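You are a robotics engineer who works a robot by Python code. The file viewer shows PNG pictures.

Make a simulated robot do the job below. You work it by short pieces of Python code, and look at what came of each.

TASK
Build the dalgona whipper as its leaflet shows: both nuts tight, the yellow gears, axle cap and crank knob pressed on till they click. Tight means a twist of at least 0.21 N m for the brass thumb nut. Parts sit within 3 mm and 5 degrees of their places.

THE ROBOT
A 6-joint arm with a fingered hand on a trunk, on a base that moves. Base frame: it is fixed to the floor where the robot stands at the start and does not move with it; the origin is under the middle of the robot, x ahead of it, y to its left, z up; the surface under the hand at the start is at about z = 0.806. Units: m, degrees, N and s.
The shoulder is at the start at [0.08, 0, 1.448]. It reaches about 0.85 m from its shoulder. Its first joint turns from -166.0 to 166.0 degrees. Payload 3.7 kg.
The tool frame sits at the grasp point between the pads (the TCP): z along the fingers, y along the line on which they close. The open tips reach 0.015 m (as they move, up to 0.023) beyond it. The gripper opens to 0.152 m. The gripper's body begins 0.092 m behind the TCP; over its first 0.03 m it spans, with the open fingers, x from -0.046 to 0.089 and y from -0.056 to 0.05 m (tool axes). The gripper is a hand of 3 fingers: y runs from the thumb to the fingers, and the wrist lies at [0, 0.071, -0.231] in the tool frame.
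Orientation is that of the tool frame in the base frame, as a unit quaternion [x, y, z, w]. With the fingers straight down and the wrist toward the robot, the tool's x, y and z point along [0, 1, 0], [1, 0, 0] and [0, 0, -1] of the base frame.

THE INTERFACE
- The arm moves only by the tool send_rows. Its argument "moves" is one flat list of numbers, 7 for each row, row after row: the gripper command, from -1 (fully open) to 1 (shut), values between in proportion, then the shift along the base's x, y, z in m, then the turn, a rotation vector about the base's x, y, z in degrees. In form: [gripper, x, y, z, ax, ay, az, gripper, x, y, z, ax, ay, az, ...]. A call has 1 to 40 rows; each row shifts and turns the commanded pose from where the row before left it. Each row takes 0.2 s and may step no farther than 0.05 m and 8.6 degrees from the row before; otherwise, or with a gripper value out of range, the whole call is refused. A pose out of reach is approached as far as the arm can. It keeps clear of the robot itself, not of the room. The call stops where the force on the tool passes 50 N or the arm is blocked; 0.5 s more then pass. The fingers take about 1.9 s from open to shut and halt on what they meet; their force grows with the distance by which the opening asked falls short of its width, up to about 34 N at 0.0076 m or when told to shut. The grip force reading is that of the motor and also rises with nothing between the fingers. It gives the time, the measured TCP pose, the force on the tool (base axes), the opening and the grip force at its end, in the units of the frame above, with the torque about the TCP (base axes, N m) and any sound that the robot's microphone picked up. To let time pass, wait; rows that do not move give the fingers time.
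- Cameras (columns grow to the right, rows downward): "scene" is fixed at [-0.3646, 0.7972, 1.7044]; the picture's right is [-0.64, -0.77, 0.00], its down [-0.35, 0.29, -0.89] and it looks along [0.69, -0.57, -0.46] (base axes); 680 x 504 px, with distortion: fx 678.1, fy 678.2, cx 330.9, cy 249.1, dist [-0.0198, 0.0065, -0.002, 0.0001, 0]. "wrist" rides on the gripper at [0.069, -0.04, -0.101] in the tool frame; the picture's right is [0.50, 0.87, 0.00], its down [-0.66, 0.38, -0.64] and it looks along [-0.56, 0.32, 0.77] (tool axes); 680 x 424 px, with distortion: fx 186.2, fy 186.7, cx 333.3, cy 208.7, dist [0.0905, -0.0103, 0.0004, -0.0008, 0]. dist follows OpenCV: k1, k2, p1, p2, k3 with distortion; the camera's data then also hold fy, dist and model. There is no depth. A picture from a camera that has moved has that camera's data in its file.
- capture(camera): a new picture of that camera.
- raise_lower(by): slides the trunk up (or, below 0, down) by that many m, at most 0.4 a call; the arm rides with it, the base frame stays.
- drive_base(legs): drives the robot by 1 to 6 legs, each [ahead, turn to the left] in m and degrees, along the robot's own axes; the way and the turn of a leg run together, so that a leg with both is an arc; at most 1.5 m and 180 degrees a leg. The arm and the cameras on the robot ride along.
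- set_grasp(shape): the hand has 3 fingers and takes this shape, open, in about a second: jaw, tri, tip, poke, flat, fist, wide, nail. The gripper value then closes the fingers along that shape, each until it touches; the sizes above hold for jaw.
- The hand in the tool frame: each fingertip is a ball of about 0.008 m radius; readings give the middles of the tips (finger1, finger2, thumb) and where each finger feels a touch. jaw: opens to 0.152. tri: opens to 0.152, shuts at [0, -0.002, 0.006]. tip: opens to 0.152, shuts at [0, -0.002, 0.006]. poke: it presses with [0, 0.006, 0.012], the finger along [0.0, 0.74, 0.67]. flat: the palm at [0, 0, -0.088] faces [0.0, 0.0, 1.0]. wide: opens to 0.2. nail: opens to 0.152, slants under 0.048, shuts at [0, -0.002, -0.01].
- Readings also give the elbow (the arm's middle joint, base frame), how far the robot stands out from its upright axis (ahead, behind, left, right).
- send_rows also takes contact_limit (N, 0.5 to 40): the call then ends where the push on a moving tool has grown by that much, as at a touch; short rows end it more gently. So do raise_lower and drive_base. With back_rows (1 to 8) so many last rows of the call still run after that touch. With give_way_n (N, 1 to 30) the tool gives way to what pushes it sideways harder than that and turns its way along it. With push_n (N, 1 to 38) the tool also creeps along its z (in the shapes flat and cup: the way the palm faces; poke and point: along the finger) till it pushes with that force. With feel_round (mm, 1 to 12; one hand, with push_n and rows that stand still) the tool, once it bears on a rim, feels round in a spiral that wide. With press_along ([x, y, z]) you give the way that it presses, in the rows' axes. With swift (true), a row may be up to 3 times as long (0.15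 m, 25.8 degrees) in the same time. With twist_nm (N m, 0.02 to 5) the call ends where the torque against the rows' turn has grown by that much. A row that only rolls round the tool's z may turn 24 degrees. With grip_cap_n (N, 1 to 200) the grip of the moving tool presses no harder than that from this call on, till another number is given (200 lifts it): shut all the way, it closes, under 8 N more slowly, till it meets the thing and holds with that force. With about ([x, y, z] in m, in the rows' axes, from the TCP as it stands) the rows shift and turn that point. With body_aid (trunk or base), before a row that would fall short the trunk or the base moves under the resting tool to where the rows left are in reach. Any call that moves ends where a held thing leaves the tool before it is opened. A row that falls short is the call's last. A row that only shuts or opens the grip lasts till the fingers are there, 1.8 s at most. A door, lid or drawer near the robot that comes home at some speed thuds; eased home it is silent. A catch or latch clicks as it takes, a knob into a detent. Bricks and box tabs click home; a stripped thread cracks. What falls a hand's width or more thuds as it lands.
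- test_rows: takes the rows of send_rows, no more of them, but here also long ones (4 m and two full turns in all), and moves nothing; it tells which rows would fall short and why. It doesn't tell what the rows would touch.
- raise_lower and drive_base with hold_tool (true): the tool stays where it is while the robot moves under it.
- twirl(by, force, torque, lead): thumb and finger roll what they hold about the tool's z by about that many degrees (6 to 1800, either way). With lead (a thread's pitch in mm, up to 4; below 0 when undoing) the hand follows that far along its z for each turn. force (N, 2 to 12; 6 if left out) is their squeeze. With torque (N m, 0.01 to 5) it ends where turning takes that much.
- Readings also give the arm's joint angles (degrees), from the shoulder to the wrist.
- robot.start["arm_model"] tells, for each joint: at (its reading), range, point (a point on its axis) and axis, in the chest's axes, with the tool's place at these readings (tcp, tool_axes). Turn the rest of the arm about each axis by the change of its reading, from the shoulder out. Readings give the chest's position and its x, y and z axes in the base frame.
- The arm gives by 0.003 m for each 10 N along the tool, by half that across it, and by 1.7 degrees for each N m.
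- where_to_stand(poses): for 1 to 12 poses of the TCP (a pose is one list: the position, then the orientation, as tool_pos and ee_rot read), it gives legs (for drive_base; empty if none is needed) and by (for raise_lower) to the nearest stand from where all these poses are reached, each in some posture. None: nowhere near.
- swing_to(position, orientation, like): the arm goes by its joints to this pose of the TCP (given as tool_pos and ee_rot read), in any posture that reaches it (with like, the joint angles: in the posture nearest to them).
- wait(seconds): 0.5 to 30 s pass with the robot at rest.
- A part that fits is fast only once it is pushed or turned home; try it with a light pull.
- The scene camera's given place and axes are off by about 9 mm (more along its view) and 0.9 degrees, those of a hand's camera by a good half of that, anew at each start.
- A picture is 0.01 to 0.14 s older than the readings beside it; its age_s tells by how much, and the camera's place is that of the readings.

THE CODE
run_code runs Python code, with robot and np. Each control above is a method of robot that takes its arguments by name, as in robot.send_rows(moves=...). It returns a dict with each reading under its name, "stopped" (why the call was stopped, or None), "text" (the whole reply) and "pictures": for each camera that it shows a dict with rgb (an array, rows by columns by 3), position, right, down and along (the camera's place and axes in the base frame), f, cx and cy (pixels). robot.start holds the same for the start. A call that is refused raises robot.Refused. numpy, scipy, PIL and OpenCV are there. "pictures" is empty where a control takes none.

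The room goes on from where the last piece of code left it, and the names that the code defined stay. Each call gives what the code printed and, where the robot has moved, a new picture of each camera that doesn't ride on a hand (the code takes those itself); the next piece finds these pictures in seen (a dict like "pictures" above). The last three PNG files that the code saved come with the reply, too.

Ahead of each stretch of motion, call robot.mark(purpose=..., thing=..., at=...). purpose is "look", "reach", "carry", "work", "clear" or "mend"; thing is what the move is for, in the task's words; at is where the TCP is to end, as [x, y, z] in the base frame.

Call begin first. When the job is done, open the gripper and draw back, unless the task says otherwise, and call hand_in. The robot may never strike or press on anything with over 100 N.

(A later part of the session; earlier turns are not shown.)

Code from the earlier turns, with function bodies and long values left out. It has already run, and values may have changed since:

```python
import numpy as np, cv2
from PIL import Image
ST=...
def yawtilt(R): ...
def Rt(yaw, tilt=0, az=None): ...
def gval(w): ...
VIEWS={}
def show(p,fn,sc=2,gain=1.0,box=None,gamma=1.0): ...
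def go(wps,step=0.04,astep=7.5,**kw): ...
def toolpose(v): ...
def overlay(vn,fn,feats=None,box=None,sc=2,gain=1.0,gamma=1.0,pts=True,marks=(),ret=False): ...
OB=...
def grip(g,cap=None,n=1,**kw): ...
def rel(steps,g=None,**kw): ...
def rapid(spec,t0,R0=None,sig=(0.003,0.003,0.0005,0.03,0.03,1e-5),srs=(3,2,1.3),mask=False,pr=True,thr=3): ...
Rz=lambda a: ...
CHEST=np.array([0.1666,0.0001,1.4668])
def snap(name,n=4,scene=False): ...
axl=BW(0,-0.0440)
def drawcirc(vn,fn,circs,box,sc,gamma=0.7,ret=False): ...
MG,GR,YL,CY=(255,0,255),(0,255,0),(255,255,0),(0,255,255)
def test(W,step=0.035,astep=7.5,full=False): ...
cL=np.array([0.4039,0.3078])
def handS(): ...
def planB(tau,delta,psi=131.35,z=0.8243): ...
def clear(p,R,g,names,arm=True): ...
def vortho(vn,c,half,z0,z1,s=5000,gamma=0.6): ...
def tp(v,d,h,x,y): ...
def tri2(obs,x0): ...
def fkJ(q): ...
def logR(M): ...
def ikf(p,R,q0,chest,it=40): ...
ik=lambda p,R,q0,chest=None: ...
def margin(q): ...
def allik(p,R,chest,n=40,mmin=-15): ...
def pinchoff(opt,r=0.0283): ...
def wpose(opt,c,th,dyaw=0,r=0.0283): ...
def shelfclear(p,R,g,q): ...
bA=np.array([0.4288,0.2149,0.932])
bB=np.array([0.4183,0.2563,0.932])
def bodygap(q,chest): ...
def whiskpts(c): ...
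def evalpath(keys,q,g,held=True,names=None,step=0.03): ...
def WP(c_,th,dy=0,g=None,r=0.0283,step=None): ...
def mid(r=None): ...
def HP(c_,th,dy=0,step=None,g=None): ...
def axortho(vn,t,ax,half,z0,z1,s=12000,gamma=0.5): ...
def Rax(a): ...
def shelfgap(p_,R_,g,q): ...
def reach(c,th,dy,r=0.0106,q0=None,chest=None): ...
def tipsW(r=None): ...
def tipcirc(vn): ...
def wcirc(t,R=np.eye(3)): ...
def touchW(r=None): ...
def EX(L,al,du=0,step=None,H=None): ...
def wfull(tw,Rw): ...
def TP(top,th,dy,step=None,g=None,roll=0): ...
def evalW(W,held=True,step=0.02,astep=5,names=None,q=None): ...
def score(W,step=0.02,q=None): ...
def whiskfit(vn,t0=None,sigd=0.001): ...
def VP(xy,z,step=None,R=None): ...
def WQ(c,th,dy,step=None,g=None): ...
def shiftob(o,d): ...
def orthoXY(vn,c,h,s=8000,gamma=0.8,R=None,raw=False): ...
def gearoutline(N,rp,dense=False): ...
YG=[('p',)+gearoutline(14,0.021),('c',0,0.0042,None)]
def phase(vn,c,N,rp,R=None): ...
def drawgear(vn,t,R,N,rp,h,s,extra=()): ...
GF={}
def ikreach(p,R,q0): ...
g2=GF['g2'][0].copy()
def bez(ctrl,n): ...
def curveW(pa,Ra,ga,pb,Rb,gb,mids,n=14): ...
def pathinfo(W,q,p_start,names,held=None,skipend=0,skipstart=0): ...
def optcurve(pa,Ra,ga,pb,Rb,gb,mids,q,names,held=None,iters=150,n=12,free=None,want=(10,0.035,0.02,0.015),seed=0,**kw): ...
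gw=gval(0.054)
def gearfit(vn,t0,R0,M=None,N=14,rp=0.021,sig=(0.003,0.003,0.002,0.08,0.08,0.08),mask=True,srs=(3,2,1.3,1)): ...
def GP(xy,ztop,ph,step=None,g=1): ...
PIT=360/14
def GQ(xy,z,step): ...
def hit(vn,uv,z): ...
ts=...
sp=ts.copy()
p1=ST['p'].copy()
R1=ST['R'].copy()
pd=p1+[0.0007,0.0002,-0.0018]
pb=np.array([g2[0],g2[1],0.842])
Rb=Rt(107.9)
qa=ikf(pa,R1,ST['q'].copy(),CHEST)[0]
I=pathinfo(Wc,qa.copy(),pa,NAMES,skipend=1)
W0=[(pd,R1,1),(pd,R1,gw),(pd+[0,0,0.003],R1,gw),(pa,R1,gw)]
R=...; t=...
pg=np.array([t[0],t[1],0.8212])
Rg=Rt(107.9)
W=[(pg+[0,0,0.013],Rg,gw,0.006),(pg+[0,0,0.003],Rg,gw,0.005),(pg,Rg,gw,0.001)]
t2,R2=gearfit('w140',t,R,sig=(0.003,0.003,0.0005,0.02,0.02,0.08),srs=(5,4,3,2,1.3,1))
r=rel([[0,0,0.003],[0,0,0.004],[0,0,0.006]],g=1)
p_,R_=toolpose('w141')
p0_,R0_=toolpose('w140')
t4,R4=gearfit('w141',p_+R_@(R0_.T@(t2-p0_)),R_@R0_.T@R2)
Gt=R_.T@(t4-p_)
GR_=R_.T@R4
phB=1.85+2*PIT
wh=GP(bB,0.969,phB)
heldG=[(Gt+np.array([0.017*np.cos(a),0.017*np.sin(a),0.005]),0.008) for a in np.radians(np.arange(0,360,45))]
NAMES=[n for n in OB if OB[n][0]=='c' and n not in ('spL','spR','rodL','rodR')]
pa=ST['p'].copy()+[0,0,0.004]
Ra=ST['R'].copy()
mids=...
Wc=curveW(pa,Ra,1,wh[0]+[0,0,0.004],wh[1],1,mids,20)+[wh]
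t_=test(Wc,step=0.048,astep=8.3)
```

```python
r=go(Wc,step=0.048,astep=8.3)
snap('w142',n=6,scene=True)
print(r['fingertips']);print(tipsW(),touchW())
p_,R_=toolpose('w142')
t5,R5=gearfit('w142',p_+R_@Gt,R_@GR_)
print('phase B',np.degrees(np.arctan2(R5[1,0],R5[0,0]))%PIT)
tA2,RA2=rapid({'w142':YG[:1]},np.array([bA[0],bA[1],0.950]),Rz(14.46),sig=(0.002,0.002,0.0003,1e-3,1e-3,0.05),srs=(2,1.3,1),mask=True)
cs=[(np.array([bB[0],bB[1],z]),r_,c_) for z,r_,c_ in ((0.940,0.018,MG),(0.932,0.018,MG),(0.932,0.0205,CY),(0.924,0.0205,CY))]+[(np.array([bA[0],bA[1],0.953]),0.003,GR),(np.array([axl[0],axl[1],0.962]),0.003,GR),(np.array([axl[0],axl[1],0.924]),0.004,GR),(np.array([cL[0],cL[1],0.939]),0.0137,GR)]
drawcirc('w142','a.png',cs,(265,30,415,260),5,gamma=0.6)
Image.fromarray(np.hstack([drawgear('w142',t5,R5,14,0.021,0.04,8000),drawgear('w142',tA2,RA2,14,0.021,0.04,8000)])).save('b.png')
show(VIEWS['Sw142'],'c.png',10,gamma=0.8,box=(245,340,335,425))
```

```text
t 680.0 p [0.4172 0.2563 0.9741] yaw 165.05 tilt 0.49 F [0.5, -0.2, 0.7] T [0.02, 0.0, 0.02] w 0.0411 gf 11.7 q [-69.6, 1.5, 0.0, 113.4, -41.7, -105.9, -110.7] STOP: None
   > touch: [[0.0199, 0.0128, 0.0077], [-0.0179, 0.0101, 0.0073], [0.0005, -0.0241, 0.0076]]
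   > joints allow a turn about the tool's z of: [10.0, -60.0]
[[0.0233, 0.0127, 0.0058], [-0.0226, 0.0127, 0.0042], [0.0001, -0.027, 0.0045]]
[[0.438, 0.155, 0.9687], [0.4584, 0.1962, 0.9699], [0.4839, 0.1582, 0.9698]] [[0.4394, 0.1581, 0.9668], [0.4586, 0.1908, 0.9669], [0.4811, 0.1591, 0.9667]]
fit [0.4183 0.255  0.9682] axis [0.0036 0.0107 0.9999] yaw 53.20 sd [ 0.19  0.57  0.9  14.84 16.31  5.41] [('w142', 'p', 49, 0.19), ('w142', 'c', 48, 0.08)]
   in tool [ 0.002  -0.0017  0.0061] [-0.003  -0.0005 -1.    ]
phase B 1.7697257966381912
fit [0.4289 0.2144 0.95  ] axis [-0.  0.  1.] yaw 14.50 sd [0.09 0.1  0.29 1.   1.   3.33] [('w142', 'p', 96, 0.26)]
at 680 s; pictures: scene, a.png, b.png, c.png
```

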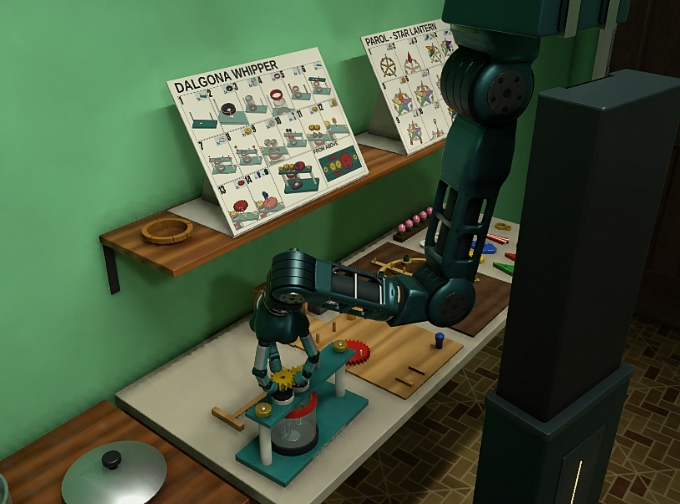

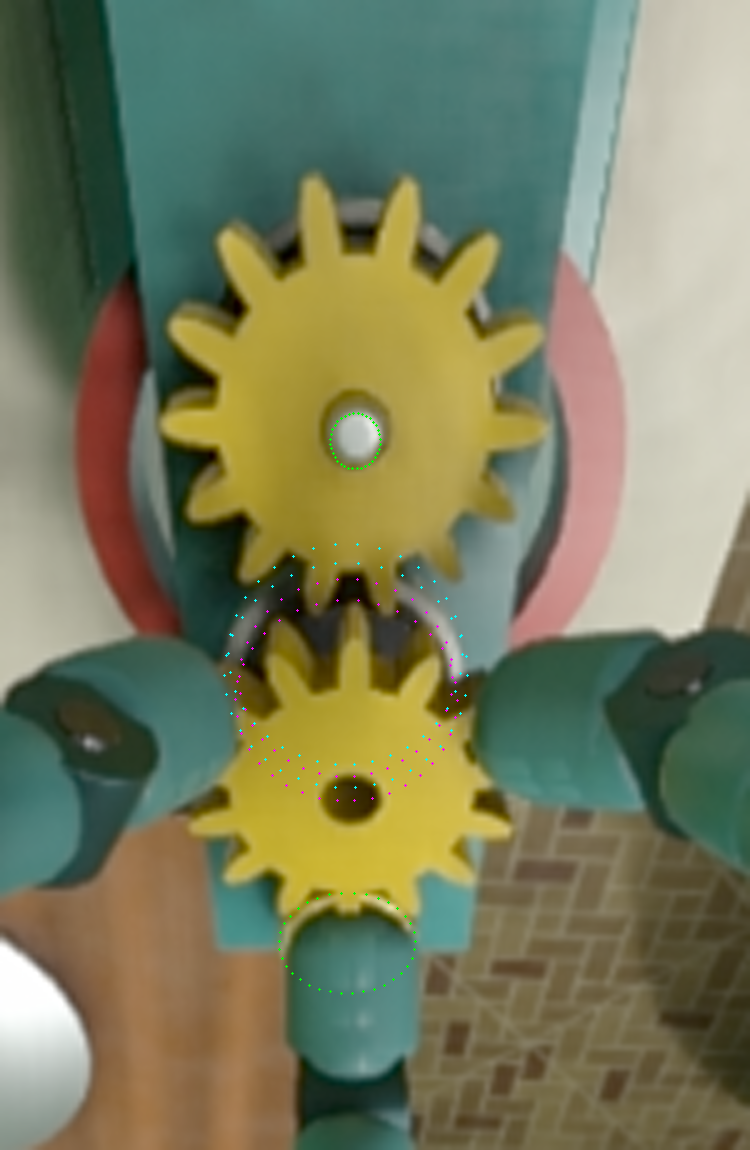

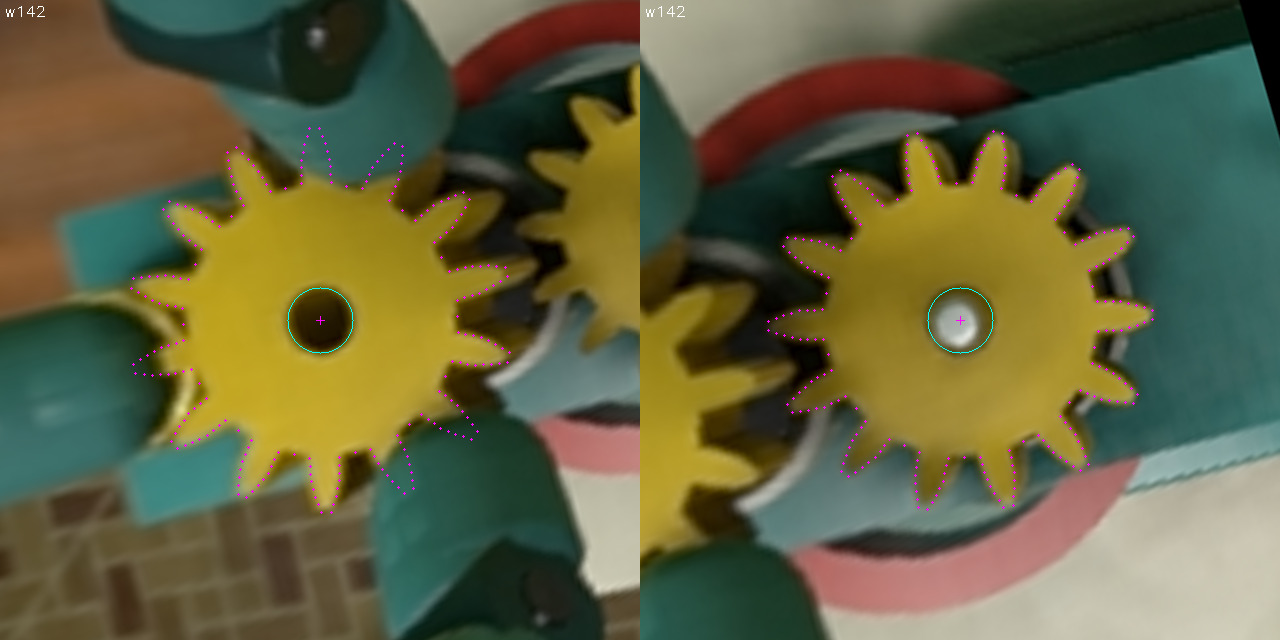

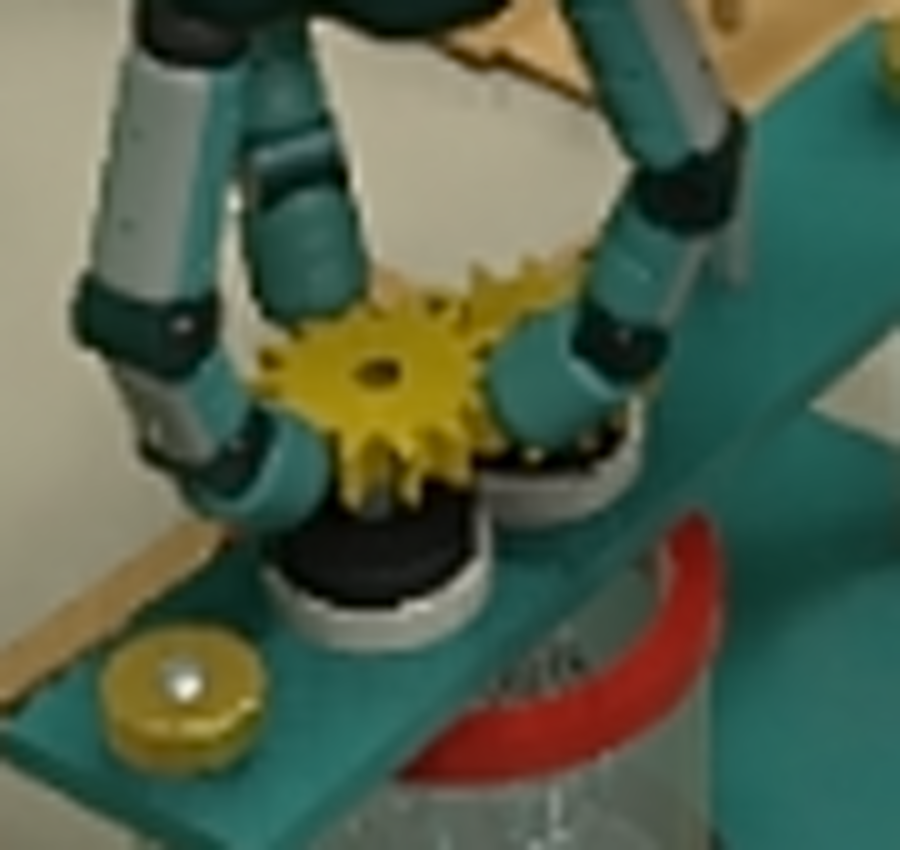

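```python
p_,R_=toolpose('w142');ST['p'],ST['R']=p_.copy(),R_.copy()
Gt=R_.T@(t5-p_);GR_=R_.T@R5
Rl=Rax(R5[:,2]*0.6+np.array([0,0,0.4])).T@R_
tB=(0.4184,0.2561)
W=[GQ(tB,0.9655,0.002),GQ(tB,0.959,0.001),GQ(tB,0.9505,0.0015)]
robot.mark(purpose='carry',thing='second yellow gear',at=[float(x) for x in W[-1][0]])
r=go(W,contact_limit=3)
snap('w143',n=6,scene=True)
print(r['fingertips']);print(tipsW(),touchW())
p_,R_=toolpose('w143')
t6,R6=gearfit('w143',p_+R_@Gt,R_@GR_)
show(VIEWS['w143'],'a.png',6,gamma=0.7,box=(265,70,415,240))
```

```text
t 683.7 p [0.4178 0.2589 0.9566] yaw 165.05 tilt 0.16 F [-0.9, -0.3, 0.8] T [-0.03, 0.03, -0.02] w 0.0411 gf 12.4 q [-69.7, 0.9, 0.0, 110.1, -41.2, -102.7, -107.8] STOP: stopped in row 15: the force on the tool changed by as much as was asked; the commanded pose now lies on the row's line, as far along as the tool got
   > touch: [[0.0196, 0.0121, 0.0087], [-0.018, 0.0105, 0.0067], [0.0, -0.0239, 0.0083]]
   > joints allow a turn about the tool's z of: [20.0, -60.0]
   > heard: snap
   > stopped in row 15: the force on the tool changed by as much as was asked; the commanded pose now lies on the row's line, as far along as the tool got
[[0.0233, 0.0127, 0.0058], [-0.0226, 0.0127, 0.0042], [0.0001, -0.027, 0.0045]]
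[[0.4395, 0.1572, 0.951], [0.4598, 0.1984, 0.9525], [0.4853, 0.1604, 0.9523]] [[0.4416, 0.1603, 0.9481], [0.4597, 0.1933, 0.95], [0.4826, 0.1619, 0.9485]]
fit [0.4195 0.2568 0.9515] axis [-0.0036  0.0064  1.    ] yaw 53.13 sd [ 0.19  0.61  0.94 14.75 16.9   5.28] [('w143', 'p', 49, 0.19), ('w143', 'c', 48, 0.18)]
   in tool [ 0.0027 -0.002   0.0053] [-0.0033  0.0027 -1.    ]
at 684 s; pictures: scene, a.png
```

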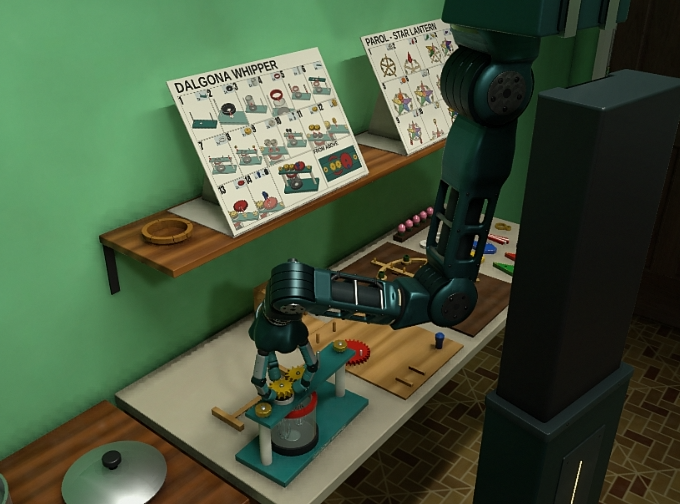

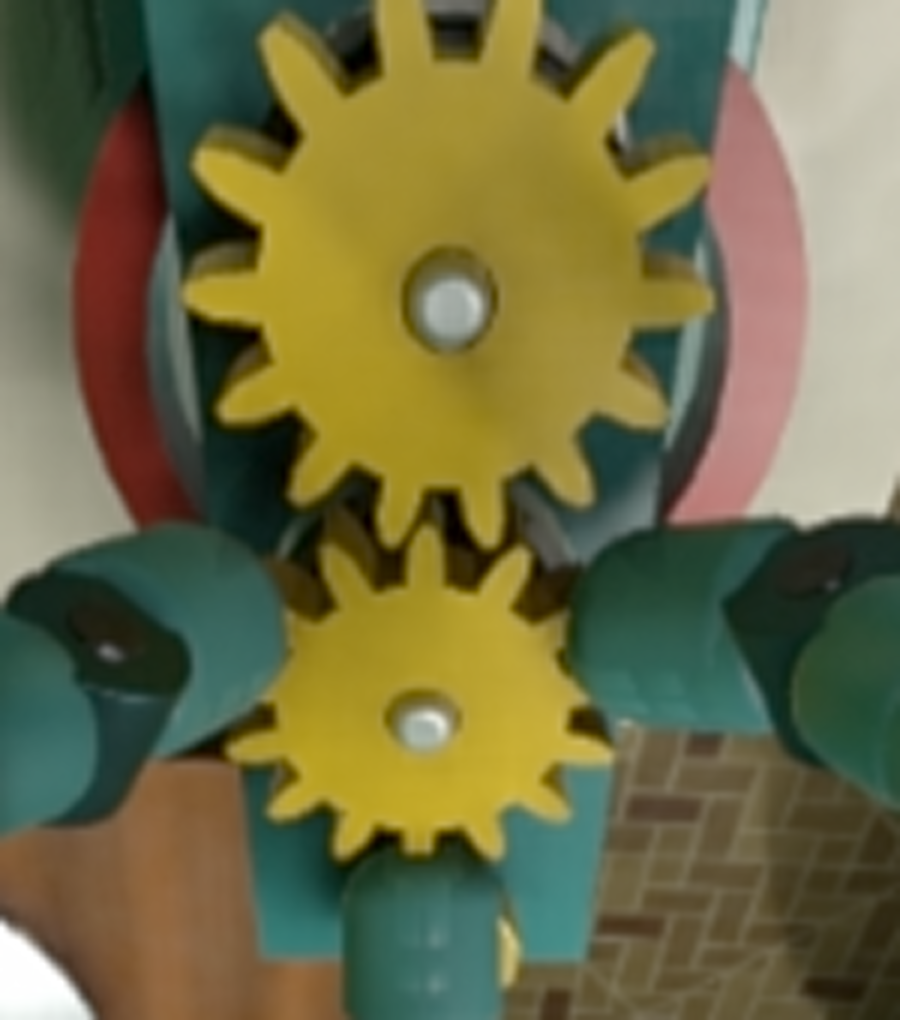

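```python
robot.mark(purpose='work',thing='second yellow gear',at=[float(x) for x in ST['p']-[0,0,0.001]])
r=rel([[0,0,-0.001]]*5,g=1,contact_limit=12)
snap('w144',n=5)
p_,R_=toolpose('w144');t6,R6=gearfit('w144',p_+R_@Gt,R_@GR_)
Fz=r['contact_force'][2]
up=0.0003*max(Fz,0)+0.0028
r=rel([[0,0,up*0.4],[0,0,up*0.35],[0,0,up*0.25]],g=1)
snap('w145',n=5)
p_,R_=toolpose('w145');t7,R7=gearfit('w145',p_+R_@Gt,R_@GR_)
ims=[overlay(v,None,[],(295,130,380,220),7,gamma=0.7,ret=True,pts=False) for v in ('w143','w144','w145')]
Image.fromarray(np.hstack(ims)).save('a.png')
```

```text
t 684.8 p [0.4178 0.2597 0.9561] yaw 164.89 tilt 0.32 F [0.7, -1.4, 6.7] T [-0.08, -0.03, 0.01] w 0.0413 gf 12.2 q [-69.9, 0.8, 0.0, 109.9, -41.3, -102.5, -107.4] STOP: None
   > touch: [[0.0202, 0.0125, 0.0072], [-0.0177, 0.0108, 0.0072], [0.0, -0.0243, 0.0069]]
   > joints allow a turn about the tool's z of: [20.0, -60.0]
fit [0.4192 0.2572 0.9508] axis [-0.001   0.0044  1.    ] yaw 53.01 sd [ 0.18  0.6   0.92 14.64 16.96  5.21] [('w144', 'p', 47, 0.2), ('w144', 'c', 47, 0.19)]
   in tool [ 0.0026 -0.0021  0.0048] [-0.004  -0.0029 -1.    ]
t 685.7 p [0.4171 0.26   0.958 ] yaw 164.89 tilt 0.26 F [-0.3, -0.7, -0.1] T [-0.05, 0.03, -0.01] w 0.0414 gf 11.8 q [-70.0, 0.9, 0.0, 110.2, -41.3, -102.9, -107.6] STOP: None
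   > touch: [[0.0192, 0.0127, 0.0081], [-0.0176, 0.0104, 0.0073], [0.0001, -0.0237, 0.0071]]
   > joints allow a turn about the tool's z of: [20.0, -60.0]
fit [0.4187 0.2578 0.9519] axis [-0.0004  0.0118  0.9999] yaw 52.76 sd [ 0.18  0.6   0.94 14.27 16.89  5.22] [('w145', 'p', 50, 0.17), ('w145', 'c', 47, 0.15)]
   in tool [ 0.0025 -0.0022  0.0055] [-0.0106 -0.0009 -0.9999]
at 686 s; pictures: scene, a.png
```

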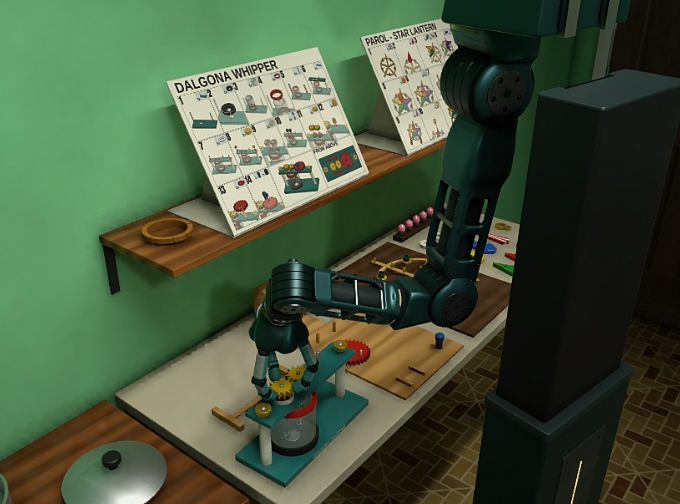

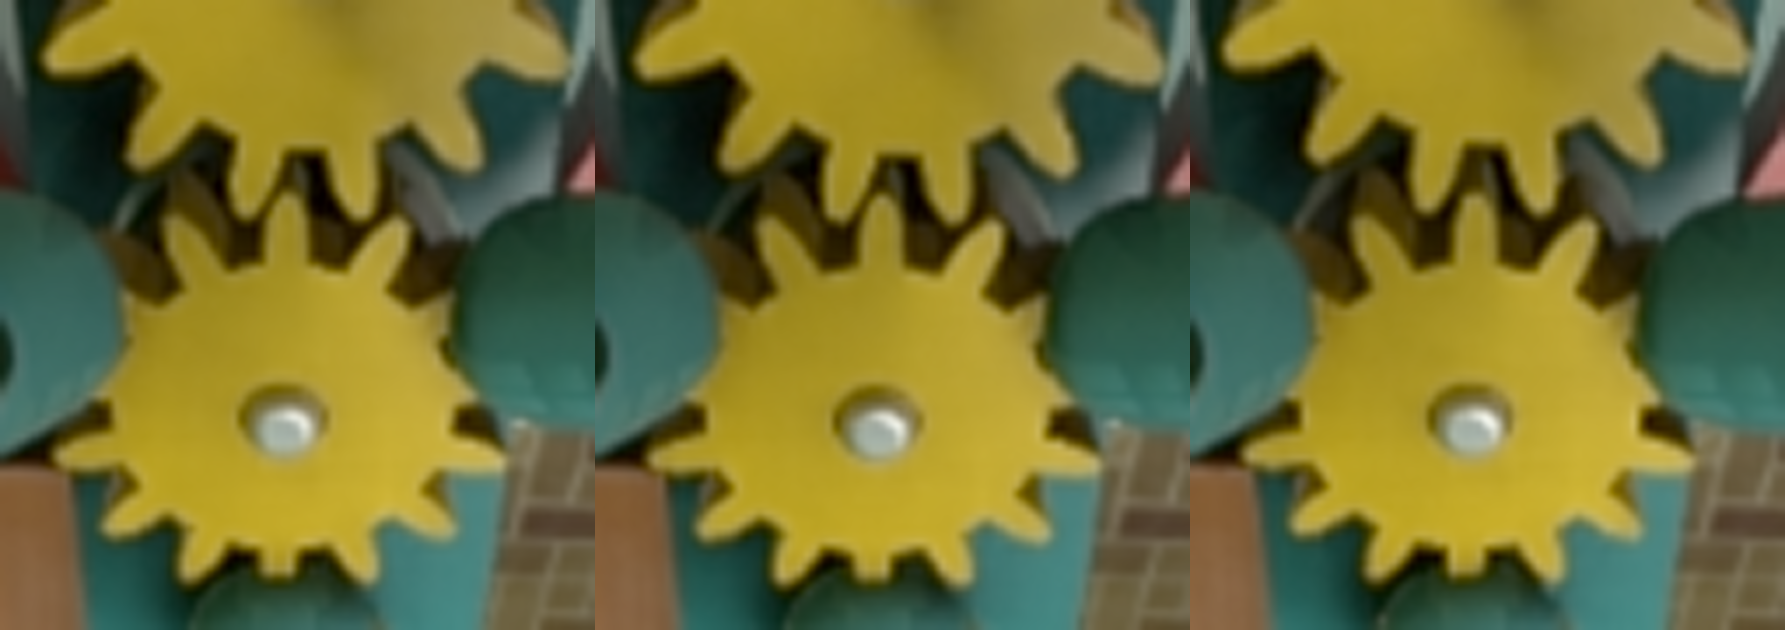

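```python
OB['gB']=('c',bB[0],bB[1],0.024,0.950);OB['pin']=('c',0.5348,-0.0338,0.0035,0.836)
NAMES=[n for n in OB if OB[n][0]=='c' and n not in ('spL','spR','rodL','rodR')]
p1=ST['p'].copy();R1=ST['R'].copy()
pd=p1+[0.0,-0.0005,-0.0011]
gsp=gval(0.032)
pa=pd+[0,0,0.018];pb=np.array([sp[0],sp[1],0.846]);Rb=Rt(120)
qa=ikf(pa,R1,ST['q'].copy(),CHEST)[0]
mids=optcurve(pa,R1,gw,pb,Rb,gsp,[[0.43,0.25,1.02,0.05,0,0,0],[0.56,0.05,1.0,0.5,0,0,0],[0.65,-0.125,0.875,1,0,0,0]],qa,NAMES,free=[1,1,1,1,0.3,0.3,0],iters=250,skipend=1,skipstart=0,want=(8,0.035,0.02,0.018))
Wc=curveW(pa,R1,gw,pb,Rb,gsp,mids,18)
I=pathinfo(Wc,qa.copy(),pa,NAMES,skipend=1);print({k:v for k,v in I.items() if k!='q'})
W0=[(pd,R1,1),(pd,R1,gw),(pd+[0,0,0.003],R1,gw),(pa,R1,gw)]
for w in Wc: print(w[0].round(3),'%.0f %.0f'%yawtilt(w[1]),end=' | ')
t_=test(W0+Wc,step=0.048,astep=8.3)
if 'every row' in t_ and I['ob'][0]>0.011 and I['shelf']>0.014:
    robot.mark(purpose='clear',thing='second yellow gear',at=[float(x) for x in pa])
    r=go(W0)
    snap('w146',n=5,scene=False);print(tipsW(),touchW())
    tB2,RB2=rapid({'w146':YG[:1]},np.array([bB[0],bB[1],0.950]),Rz(1.8),sig=(0.002,0.002,0.002,0.02,0.02,0.08),srs=(3,2,1.3,1),mask=True)
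    tA2,RA2=rapid({'w146':YG[:1]},np.array([bA[0],bA[1],0.950]),Rz(14.5),sig=(0.002,0.002,0.002,0.02,0.02,0.08),srs=(3,2,1.3,1),mask=True)
    show(VIEWS['w146'],'a.png',5,gamma=0.7,box=(265,30,415,240))
    if not r.get('touch') and r['stopped'] is None:
        robot.mark(purpose='reach',thing='brass spacer',at=[float(x) for x in pb])
        r=go(Wc,step=0.048,astep=8.3)
        snap('w147',n=5,scene=True)
        SPM=[('c',0,0.011,None),('c',0,0.0043,None),('c',-0.0155,0.011,[(-70,70)])]
        t,R=rapid({'w147':SPM},sp,None,sig=(0.003,0.003,0.0004,1e-4,1e-4,1e-5))
        show(VIEWS['w147'],'b.png',2,gamma=0.7)
        show(VIEWS['Sw147'],'c.png',9,gamma=0.8,box=(245,340,355,440))
```

```text
cost 0.571 {'m': 8.8, 'body': 0.098, 'shelf': 0.018, 'ob': (0.0181, 'axle', 3), 'L': 0.497, 'dq': 10.2, 'J': 99} [  10.   19.   62.  -36.  -58. -117.] iters 250
{'m': 8.9, 'body': 0.098, 'shelf': 0.017, 'ob': (0.0141, 'axle', 4), 'L': 0.498, 'dq': 6.8, 'J': 99}
[0.427 0.257 0.981] 164 0 | [0.438 0.247 0.986] 163 0 | [0.451 0.231 0.988] 161 1 | [0.465 0.211 0.988] 159 1 | [0.48  0.188 0.985] 157 1 | [0.496 0.162 0.98 ] 154 1 | [0.511 0.135 0.973] 151 1 | [0.527 0.107 0.964] 147 1 | [0.543 0.079 0.953] 144 1 | [0.558 0.052 0.941] 140 1 | [0.573 0.026 0.927] 136 1 | [0.588 0.002 0.914] 133 1 | [ 0.602 -0.022  0.9  ] 129 2 | [ 0.616 -0.044  0.886] 126 1 | [ 0.629 -0.066  0.873] 124 1 | [ 0.643 -0.087  0.862] 122 1 | [ 0.656 -0.107  0.852] 120 1 | [ 0.67  -0.128  0.846] 120 0 | 22 rows: every row is in reach
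fingertips at the last pose, as now bent (base frame): [[0.644, -0.13, 0.841], [0.684, -0.107, 0.841], [0.684, -0.153, 0.841]]
t 687.6 p [0.418  0.2588 0.9744] yaw 165.05 tilt 0.16 F [0.1, -0.4, -0.3] T [0.01, 0.01, -0.03] w 0.0532 gf 0.1 q [-69.8, 1.4, 0.0, 113.5, -41.8, -105.6, -110.4] STOP: None
   > joints allow a turn about the tool's z of: [10.0, -60.0]
[[0.4311, 0.1519, 0.9683], [0.4583, 0.2061, 0.9687], [0.4918, 0.1563, 0.9689]] []
fit [0.4189 0.2569 0.9508] axis [-0.0032 -0.0023  1.    ] yaw 1.72 sd [ 0.21  0.61  1.07 13.47 13.98  5.75] [('w146', 'p', 95, 0.19)]
fit [0.4291 0.2139 0.9505] axis [-0.0024  0.0005  1.    ] yaw 14.50 sd [ 0.11  0.21  0.89 16.85 16.88  3.82] [('w146', 'p', 98, 0.24)]
t 691.6 p [ 0.672  -0.1291  0.8465] yaw 119.77 tilt 0.32 F [0.0, -0.8, 0.2] T [-0.01, -0.02, -0.01] w 0.0317 gf 0.1 q [9.9, 19.1, 0.0, 61.2, -35.7, -57.8, -116.3] STOP: None
   > joints allow a turn about the tool's z of: [60.0, -30.0]
fit [ 0.6702 -0.128   0.8216] axis [0. 0. 1.] yaw 0.00 sd [0.1  0.17 0.33 0.1  0.1  0.01] [('w147', 'c', 48, 0.13), ('w147', 'c', 48, 0.07), ('w147', 'c', 19, 0.13)]
at 692 s; pictures: scene, a.png, b.png, c.png
```

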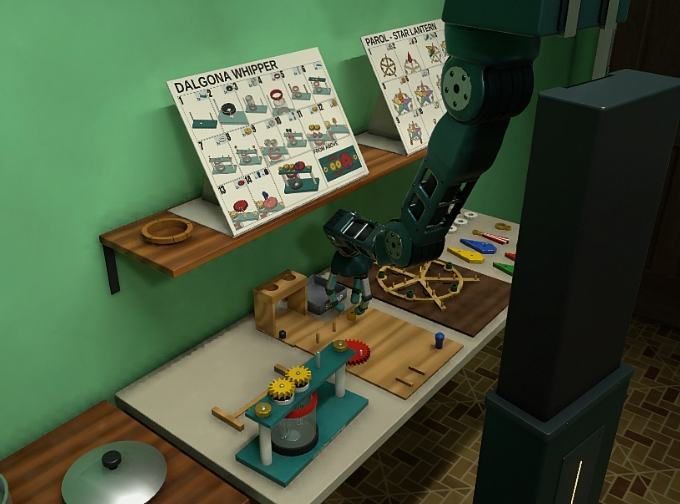

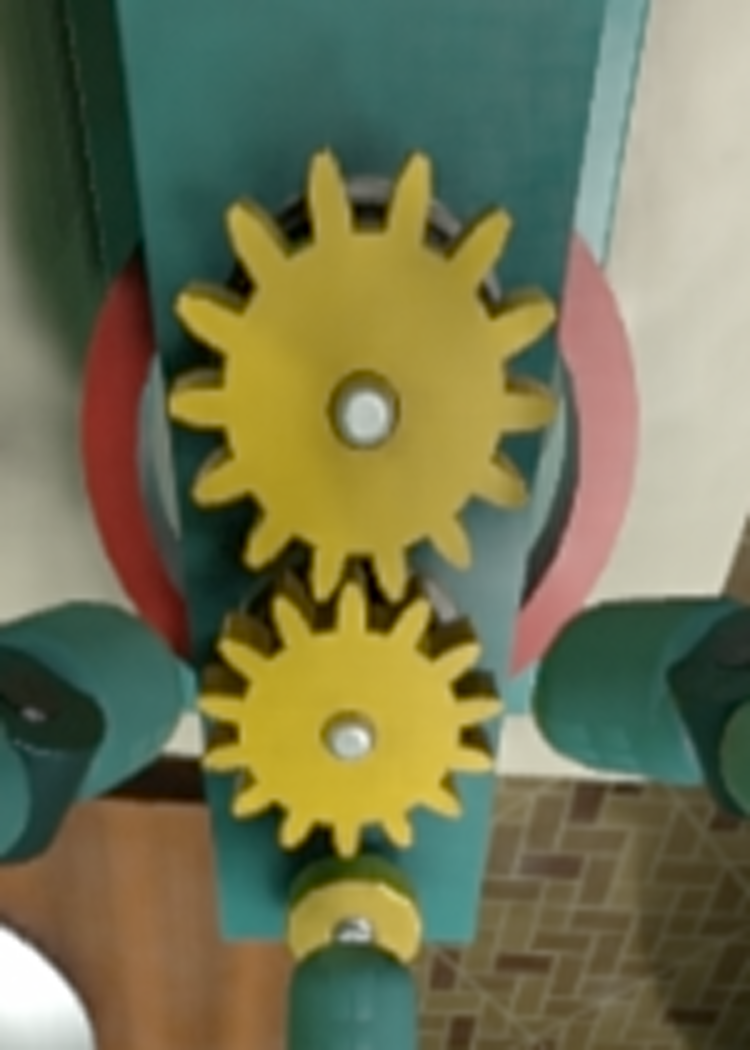

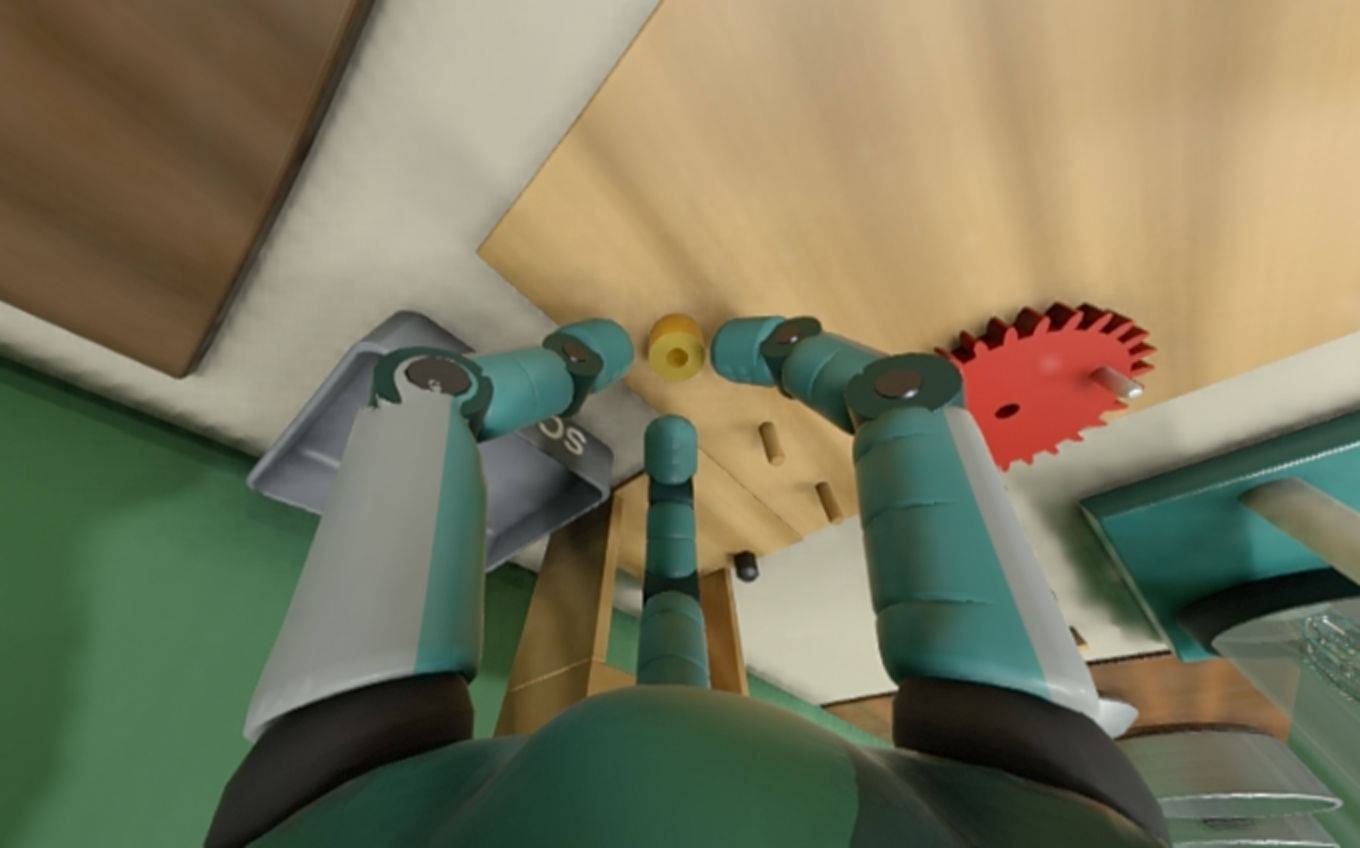

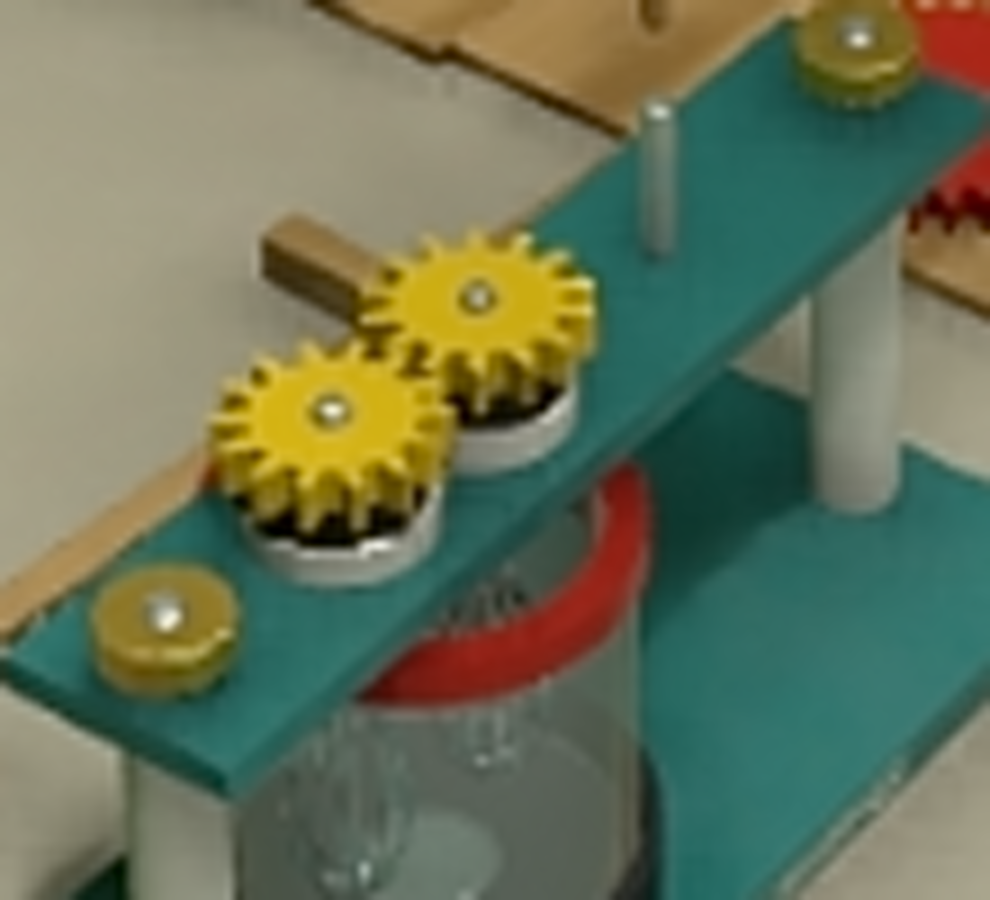

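```python
pg=np.array([t[0],t[1],0.8230]);Rg=Rt(120)
robot.mark(purpose='reach',thing='brass spacer',at=[float(x) for x in pg])
W=[(pg+[0,0,0.015],Rg,gsp,0.005),(pg+[0,0,0.003],Rg,gsp,0.005),(pg,Rg,gsp,0.0015)]
r=go(W,contact_limit=3)
if ST['p'][2]<0.825:
    r=grip(1,cap=8,n=2)
    snap('w148',n=4);print(tipsW(),touchW())
    ts2,Rs2=rapid({'w148':[('c',0,0.011,None),('c',0,0.0043,None)]},t,None,sig=(0.003,0.003,0.0003,0.02,0.02,1e-5),mask=True)
    print('in tool',ST['R'].T@(ts2-ST['p']))
show(VIEWS['w148'],'a.png',8,gamma=0.7,box=(280,135,395,235))
```

```text
t 693.3 p [ 0.6682 -0.1279  0.8223] yaw 120.38 tilt 0.16 F [-0.3, -0.3, 0.2] T [0.01, -0.01, 0.03] w 0.0317 gf 0.1 q [9.8, 20.1, 0.0, 53.9, -38.2, -52.6, -112.2] STOP: None
   > joints allow a turn about the tool's z of: [40.0, -30.0]
t 694.6 p [ 0.6683 -0.1279  0.8222] yaw 120.38 tilt 0.00 F [0.1, 1.3, 0.0] T [0.03, 0.0, 0.01] w 0.017 gf 8.4 q [9.8, 20.1, 0.0, 53.9, -38.3, -52.5, -112.2] STOP: None
   > mean force: [-0.07, 0.04, 0.21]
   > touch: [[0.0091, 0.0034, 0.0051], [-0.0093, 0.0035, 0.0059], [-0.0011, -0.0119, 0.0064]]
   > joints allow a turn about the tool's z of: [40.0, -30.0]
   tips [[0.0144, 0.0075, 0.0067], [-0.014, 0.0077, 0.0053], [0.0003, -0.0179, 0.0053]]
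[[0.6141, -0.2541, 0.8153], [0.6409, -0.2447, 0.8166], [0.6357, -0.2735, 0.8166]] [[0.6205, -0.2563, 0.8168], [0.6378, -0.2502, 0.816], [0.6351, -0.2674, 0.8155]]
fit [ 0.6696 -0.1284  0.8216] axis [-0.0054 -0.0023  1.    ] yaw -0.00 sd [ 0.13  0.2   0.29 17.47 15.06  0.01] [('w148', 'c', 6, 0.06), ('w148', 'c', 17, 0.11)]
in tool [-0.0006 -0.0014  0.0004]
at 695 s; pictures: scene, a.png
```

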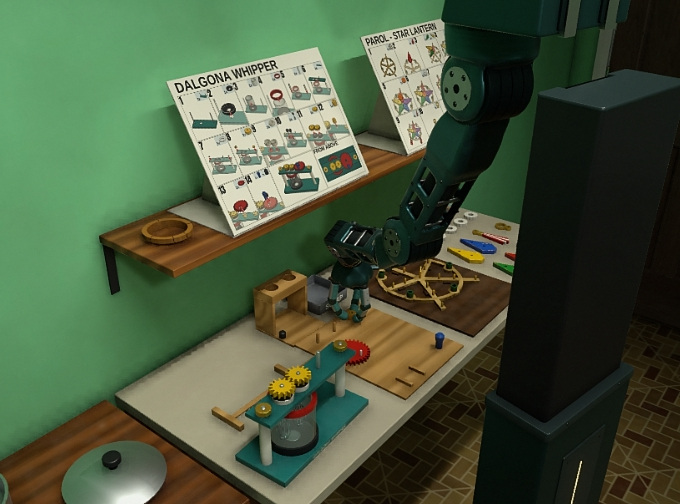

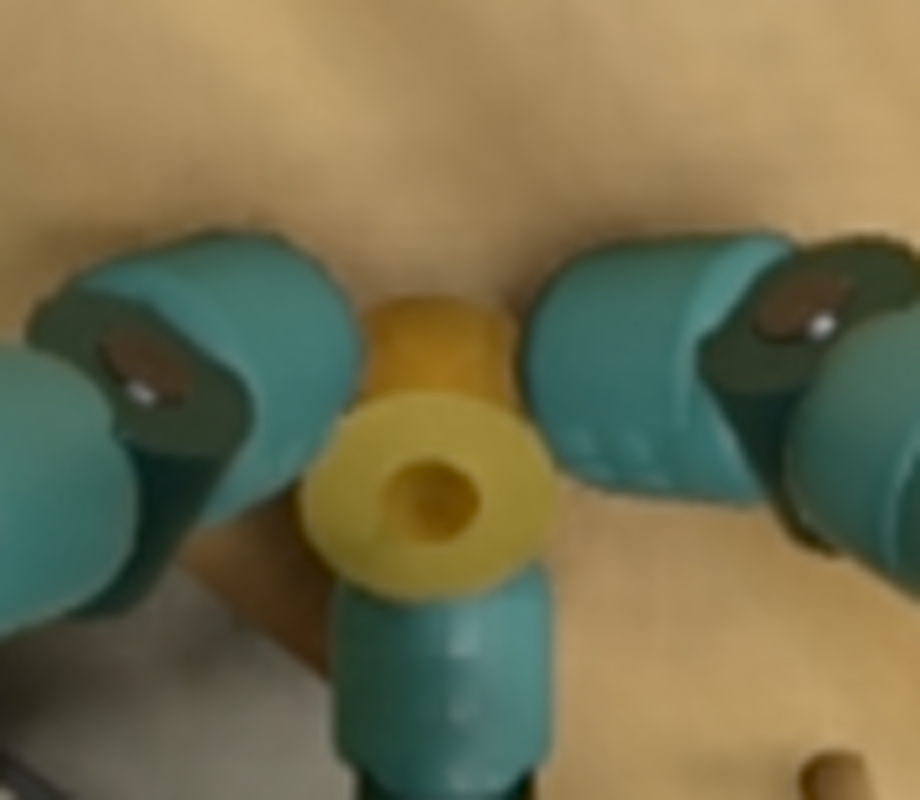

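```python
SPH=[('c',0,0.011,None),('c',0,0.0043,None),('c',-0.0155,0.011,[(-28,28)])]
ts2,Rs2=rapid({'w148':SPH},ts2,None,sig=(0.003,0.003,0.0002,0.005,0.005,1e-5))
p_,R_=toolpose('w148');Gt=R_.T@(ts2-p_);GR_=R_.T@Rs2;print(Gt)
wh=GP(axl,0.9835,200-yawtilt(R_)[0]);print(wh[0],yawtilt(wh[1]))
OB.pop('bsp',None);NAMES=[n for n in OB if OB[n][0]=='c' and n not in ('spL','spR','rodL','rodR')]
heldS=[(Gt+np.array([0,0,0.008]),0.012)]
pa=ST['p'].copy()+[0,0,0.005];Ra=ST['R'].copy()
mids=optcurve(pa,Ra,gval(0.017),wh[0]+[0,0,0.004],wh[1],gval(0.017),[[0.65,-0.11,0.89,0.0,0,0,0],[0.56,0.05,0.99,0.55,0,0,0],[0.46,0.15,1.015,1,0,0,0]],ST['q'].copy(),NAMES,held=heldS,free=[1,1,1,1,0.3,0.3,0],iters=250,skipend=1,skipstart=0,want=(10,0.035,0.022,0.018))
Wc=[(pa,Ra,1)]+curveW(pa,Ra,1,wh[0]+[0,0,0.004],wh[1],1,mids,18)+[wh]
I=pathinfo([(a,b,gval(0.017)) for a,b,_ in Wc],ST['q'].copy(),pa,NAMES,heldS,skipend=3,skipstart=1);print({k:v for k,v in I.items() if k!='q'})
for w in Wc: print(w[0].round(3),'%.0f %.0f'%yawtilt(w[1]),end=' | ')
t_=test(Wc,step=0.048,astep=8.3)
if 'every row' in t_ and I['ob'][0]>0.011 and I['shelf']>0.014:
    robot.mark(purpose='carry',thing='brass spacer',at=[float(x) for x in wh[0]])
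    r=go(Wc,step=0.048,astep=8.3)
    snap('w149',n=6,scene=True)
    print(tipsW(),touchW())
    show(VIEWS['w149'],'a.png',2,gamma=0.7)
    show(VIEWS['Sw149'],'b.png',10,gamma=0.8,box=(275,305,365,395))
```

```text
fit [ 0.6695 -0.1285  0.8216] axis [-0.0002  0.0025  1.    ] yaw 0.00 sd [0.09 0.12 0.18 4.47 4.69 0.01] [('w148', 'c', 48, 0.1), ('w148', 'c', 47, 0.17), ('w148', 'c', 8, 0.1)]
[-0.0005 -0.0015  0.0003]
[0.4437 0.1534 0.9838] (np.float64(200.00010001992004), np.float64(0.1199540682555015))
cost 0.459 {'m': 11.6, 'body': 0.038, 'shelf': 0.025, 'ob': (0.018, 'axle', 10), 'L': 0.408, 'dq': 12.2, 'J': 100} [ -45.  -17.  134.  -16.  -80. -158.] iters 250
{'m': 11.5, 'body': 0.037, 'shelf': 0.025, 'ob': (0.0155, 'peg2', 2), 'L': 0.412, 'dq': 8.1, 'J': 101}
[ 0.668 -0.127  0.827] 120 0 | [ 0.662 -0.116  0.834] 118 0 | [ 0.652 -0.103  0.844] 118 0 | [ 0.641 -0.09   0.856] 119 0 | [ 0.627 -0.075  0.87 ] 123 0 | [ 0.612 -0.059  0.886] 128 0 | [ 0.597 -0.042  0.902] 133 0 | [ 0.581 -0.024  0.918] 139 0 | [ 0.564 -0.007  0.933] 146 0 | [0.548 0.012 0.948] 152 0 | [0.533 0.03  0.961] 159 0 | [0.518 0.048 0.973] 165 0 | [0.504 0.066 0.983] 171 0 | [0.491 0.084 0.99 ] 176 0 | [0.479 0.1   0.995] 182 0 | [0.468 0.116 0.997] 186 0 | [0.459 0.13  0.997] 191 0 | [0.451 0.143 0.994] 195 0 | [0.444 0.153 0.988] 200 0 | [0.444 0.153 0.984] 200 0 | 20 rows: every row is in reach
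fingertips at the last pose, as now bent (base frame): [[0.441, 0.137, 0.978], [0.431, 0.164, 0.979], [0.46, 0.159, 0.978]]
t 699.0 p [0.4418 0.1522 0.9841] yaw 199.95 tilt 0.34 F [-0.3, 0.7, -0.3] T [-0.02, -0.01, 0.0] w 0.0174 gf 7.8 q [-44.4, -17.2, 0.0, 133.5, -15.5, -79.5, -157.7] STOP: None
   > touch: [[0.0085, 0.0035, 0.0062], [-0.0085, 0.004, 0.0062], [-0.0014, -0.0119, 0.0062]]
   > joints allow a turn about the tool's z of: [60.0, -10.0]
[[0.4578, 0.0481, 0.9784], [0.4538, 0.0753, 0.9788], [0.4812, 0.0649, 0.9786]] [[0.4613, 0.0536, 0.9778], [0.4582, 0.0704, 0.9778], [0.475, 0.0657, 0.9777]]
at 699 s; pictures: scene, a.png, b.png
```

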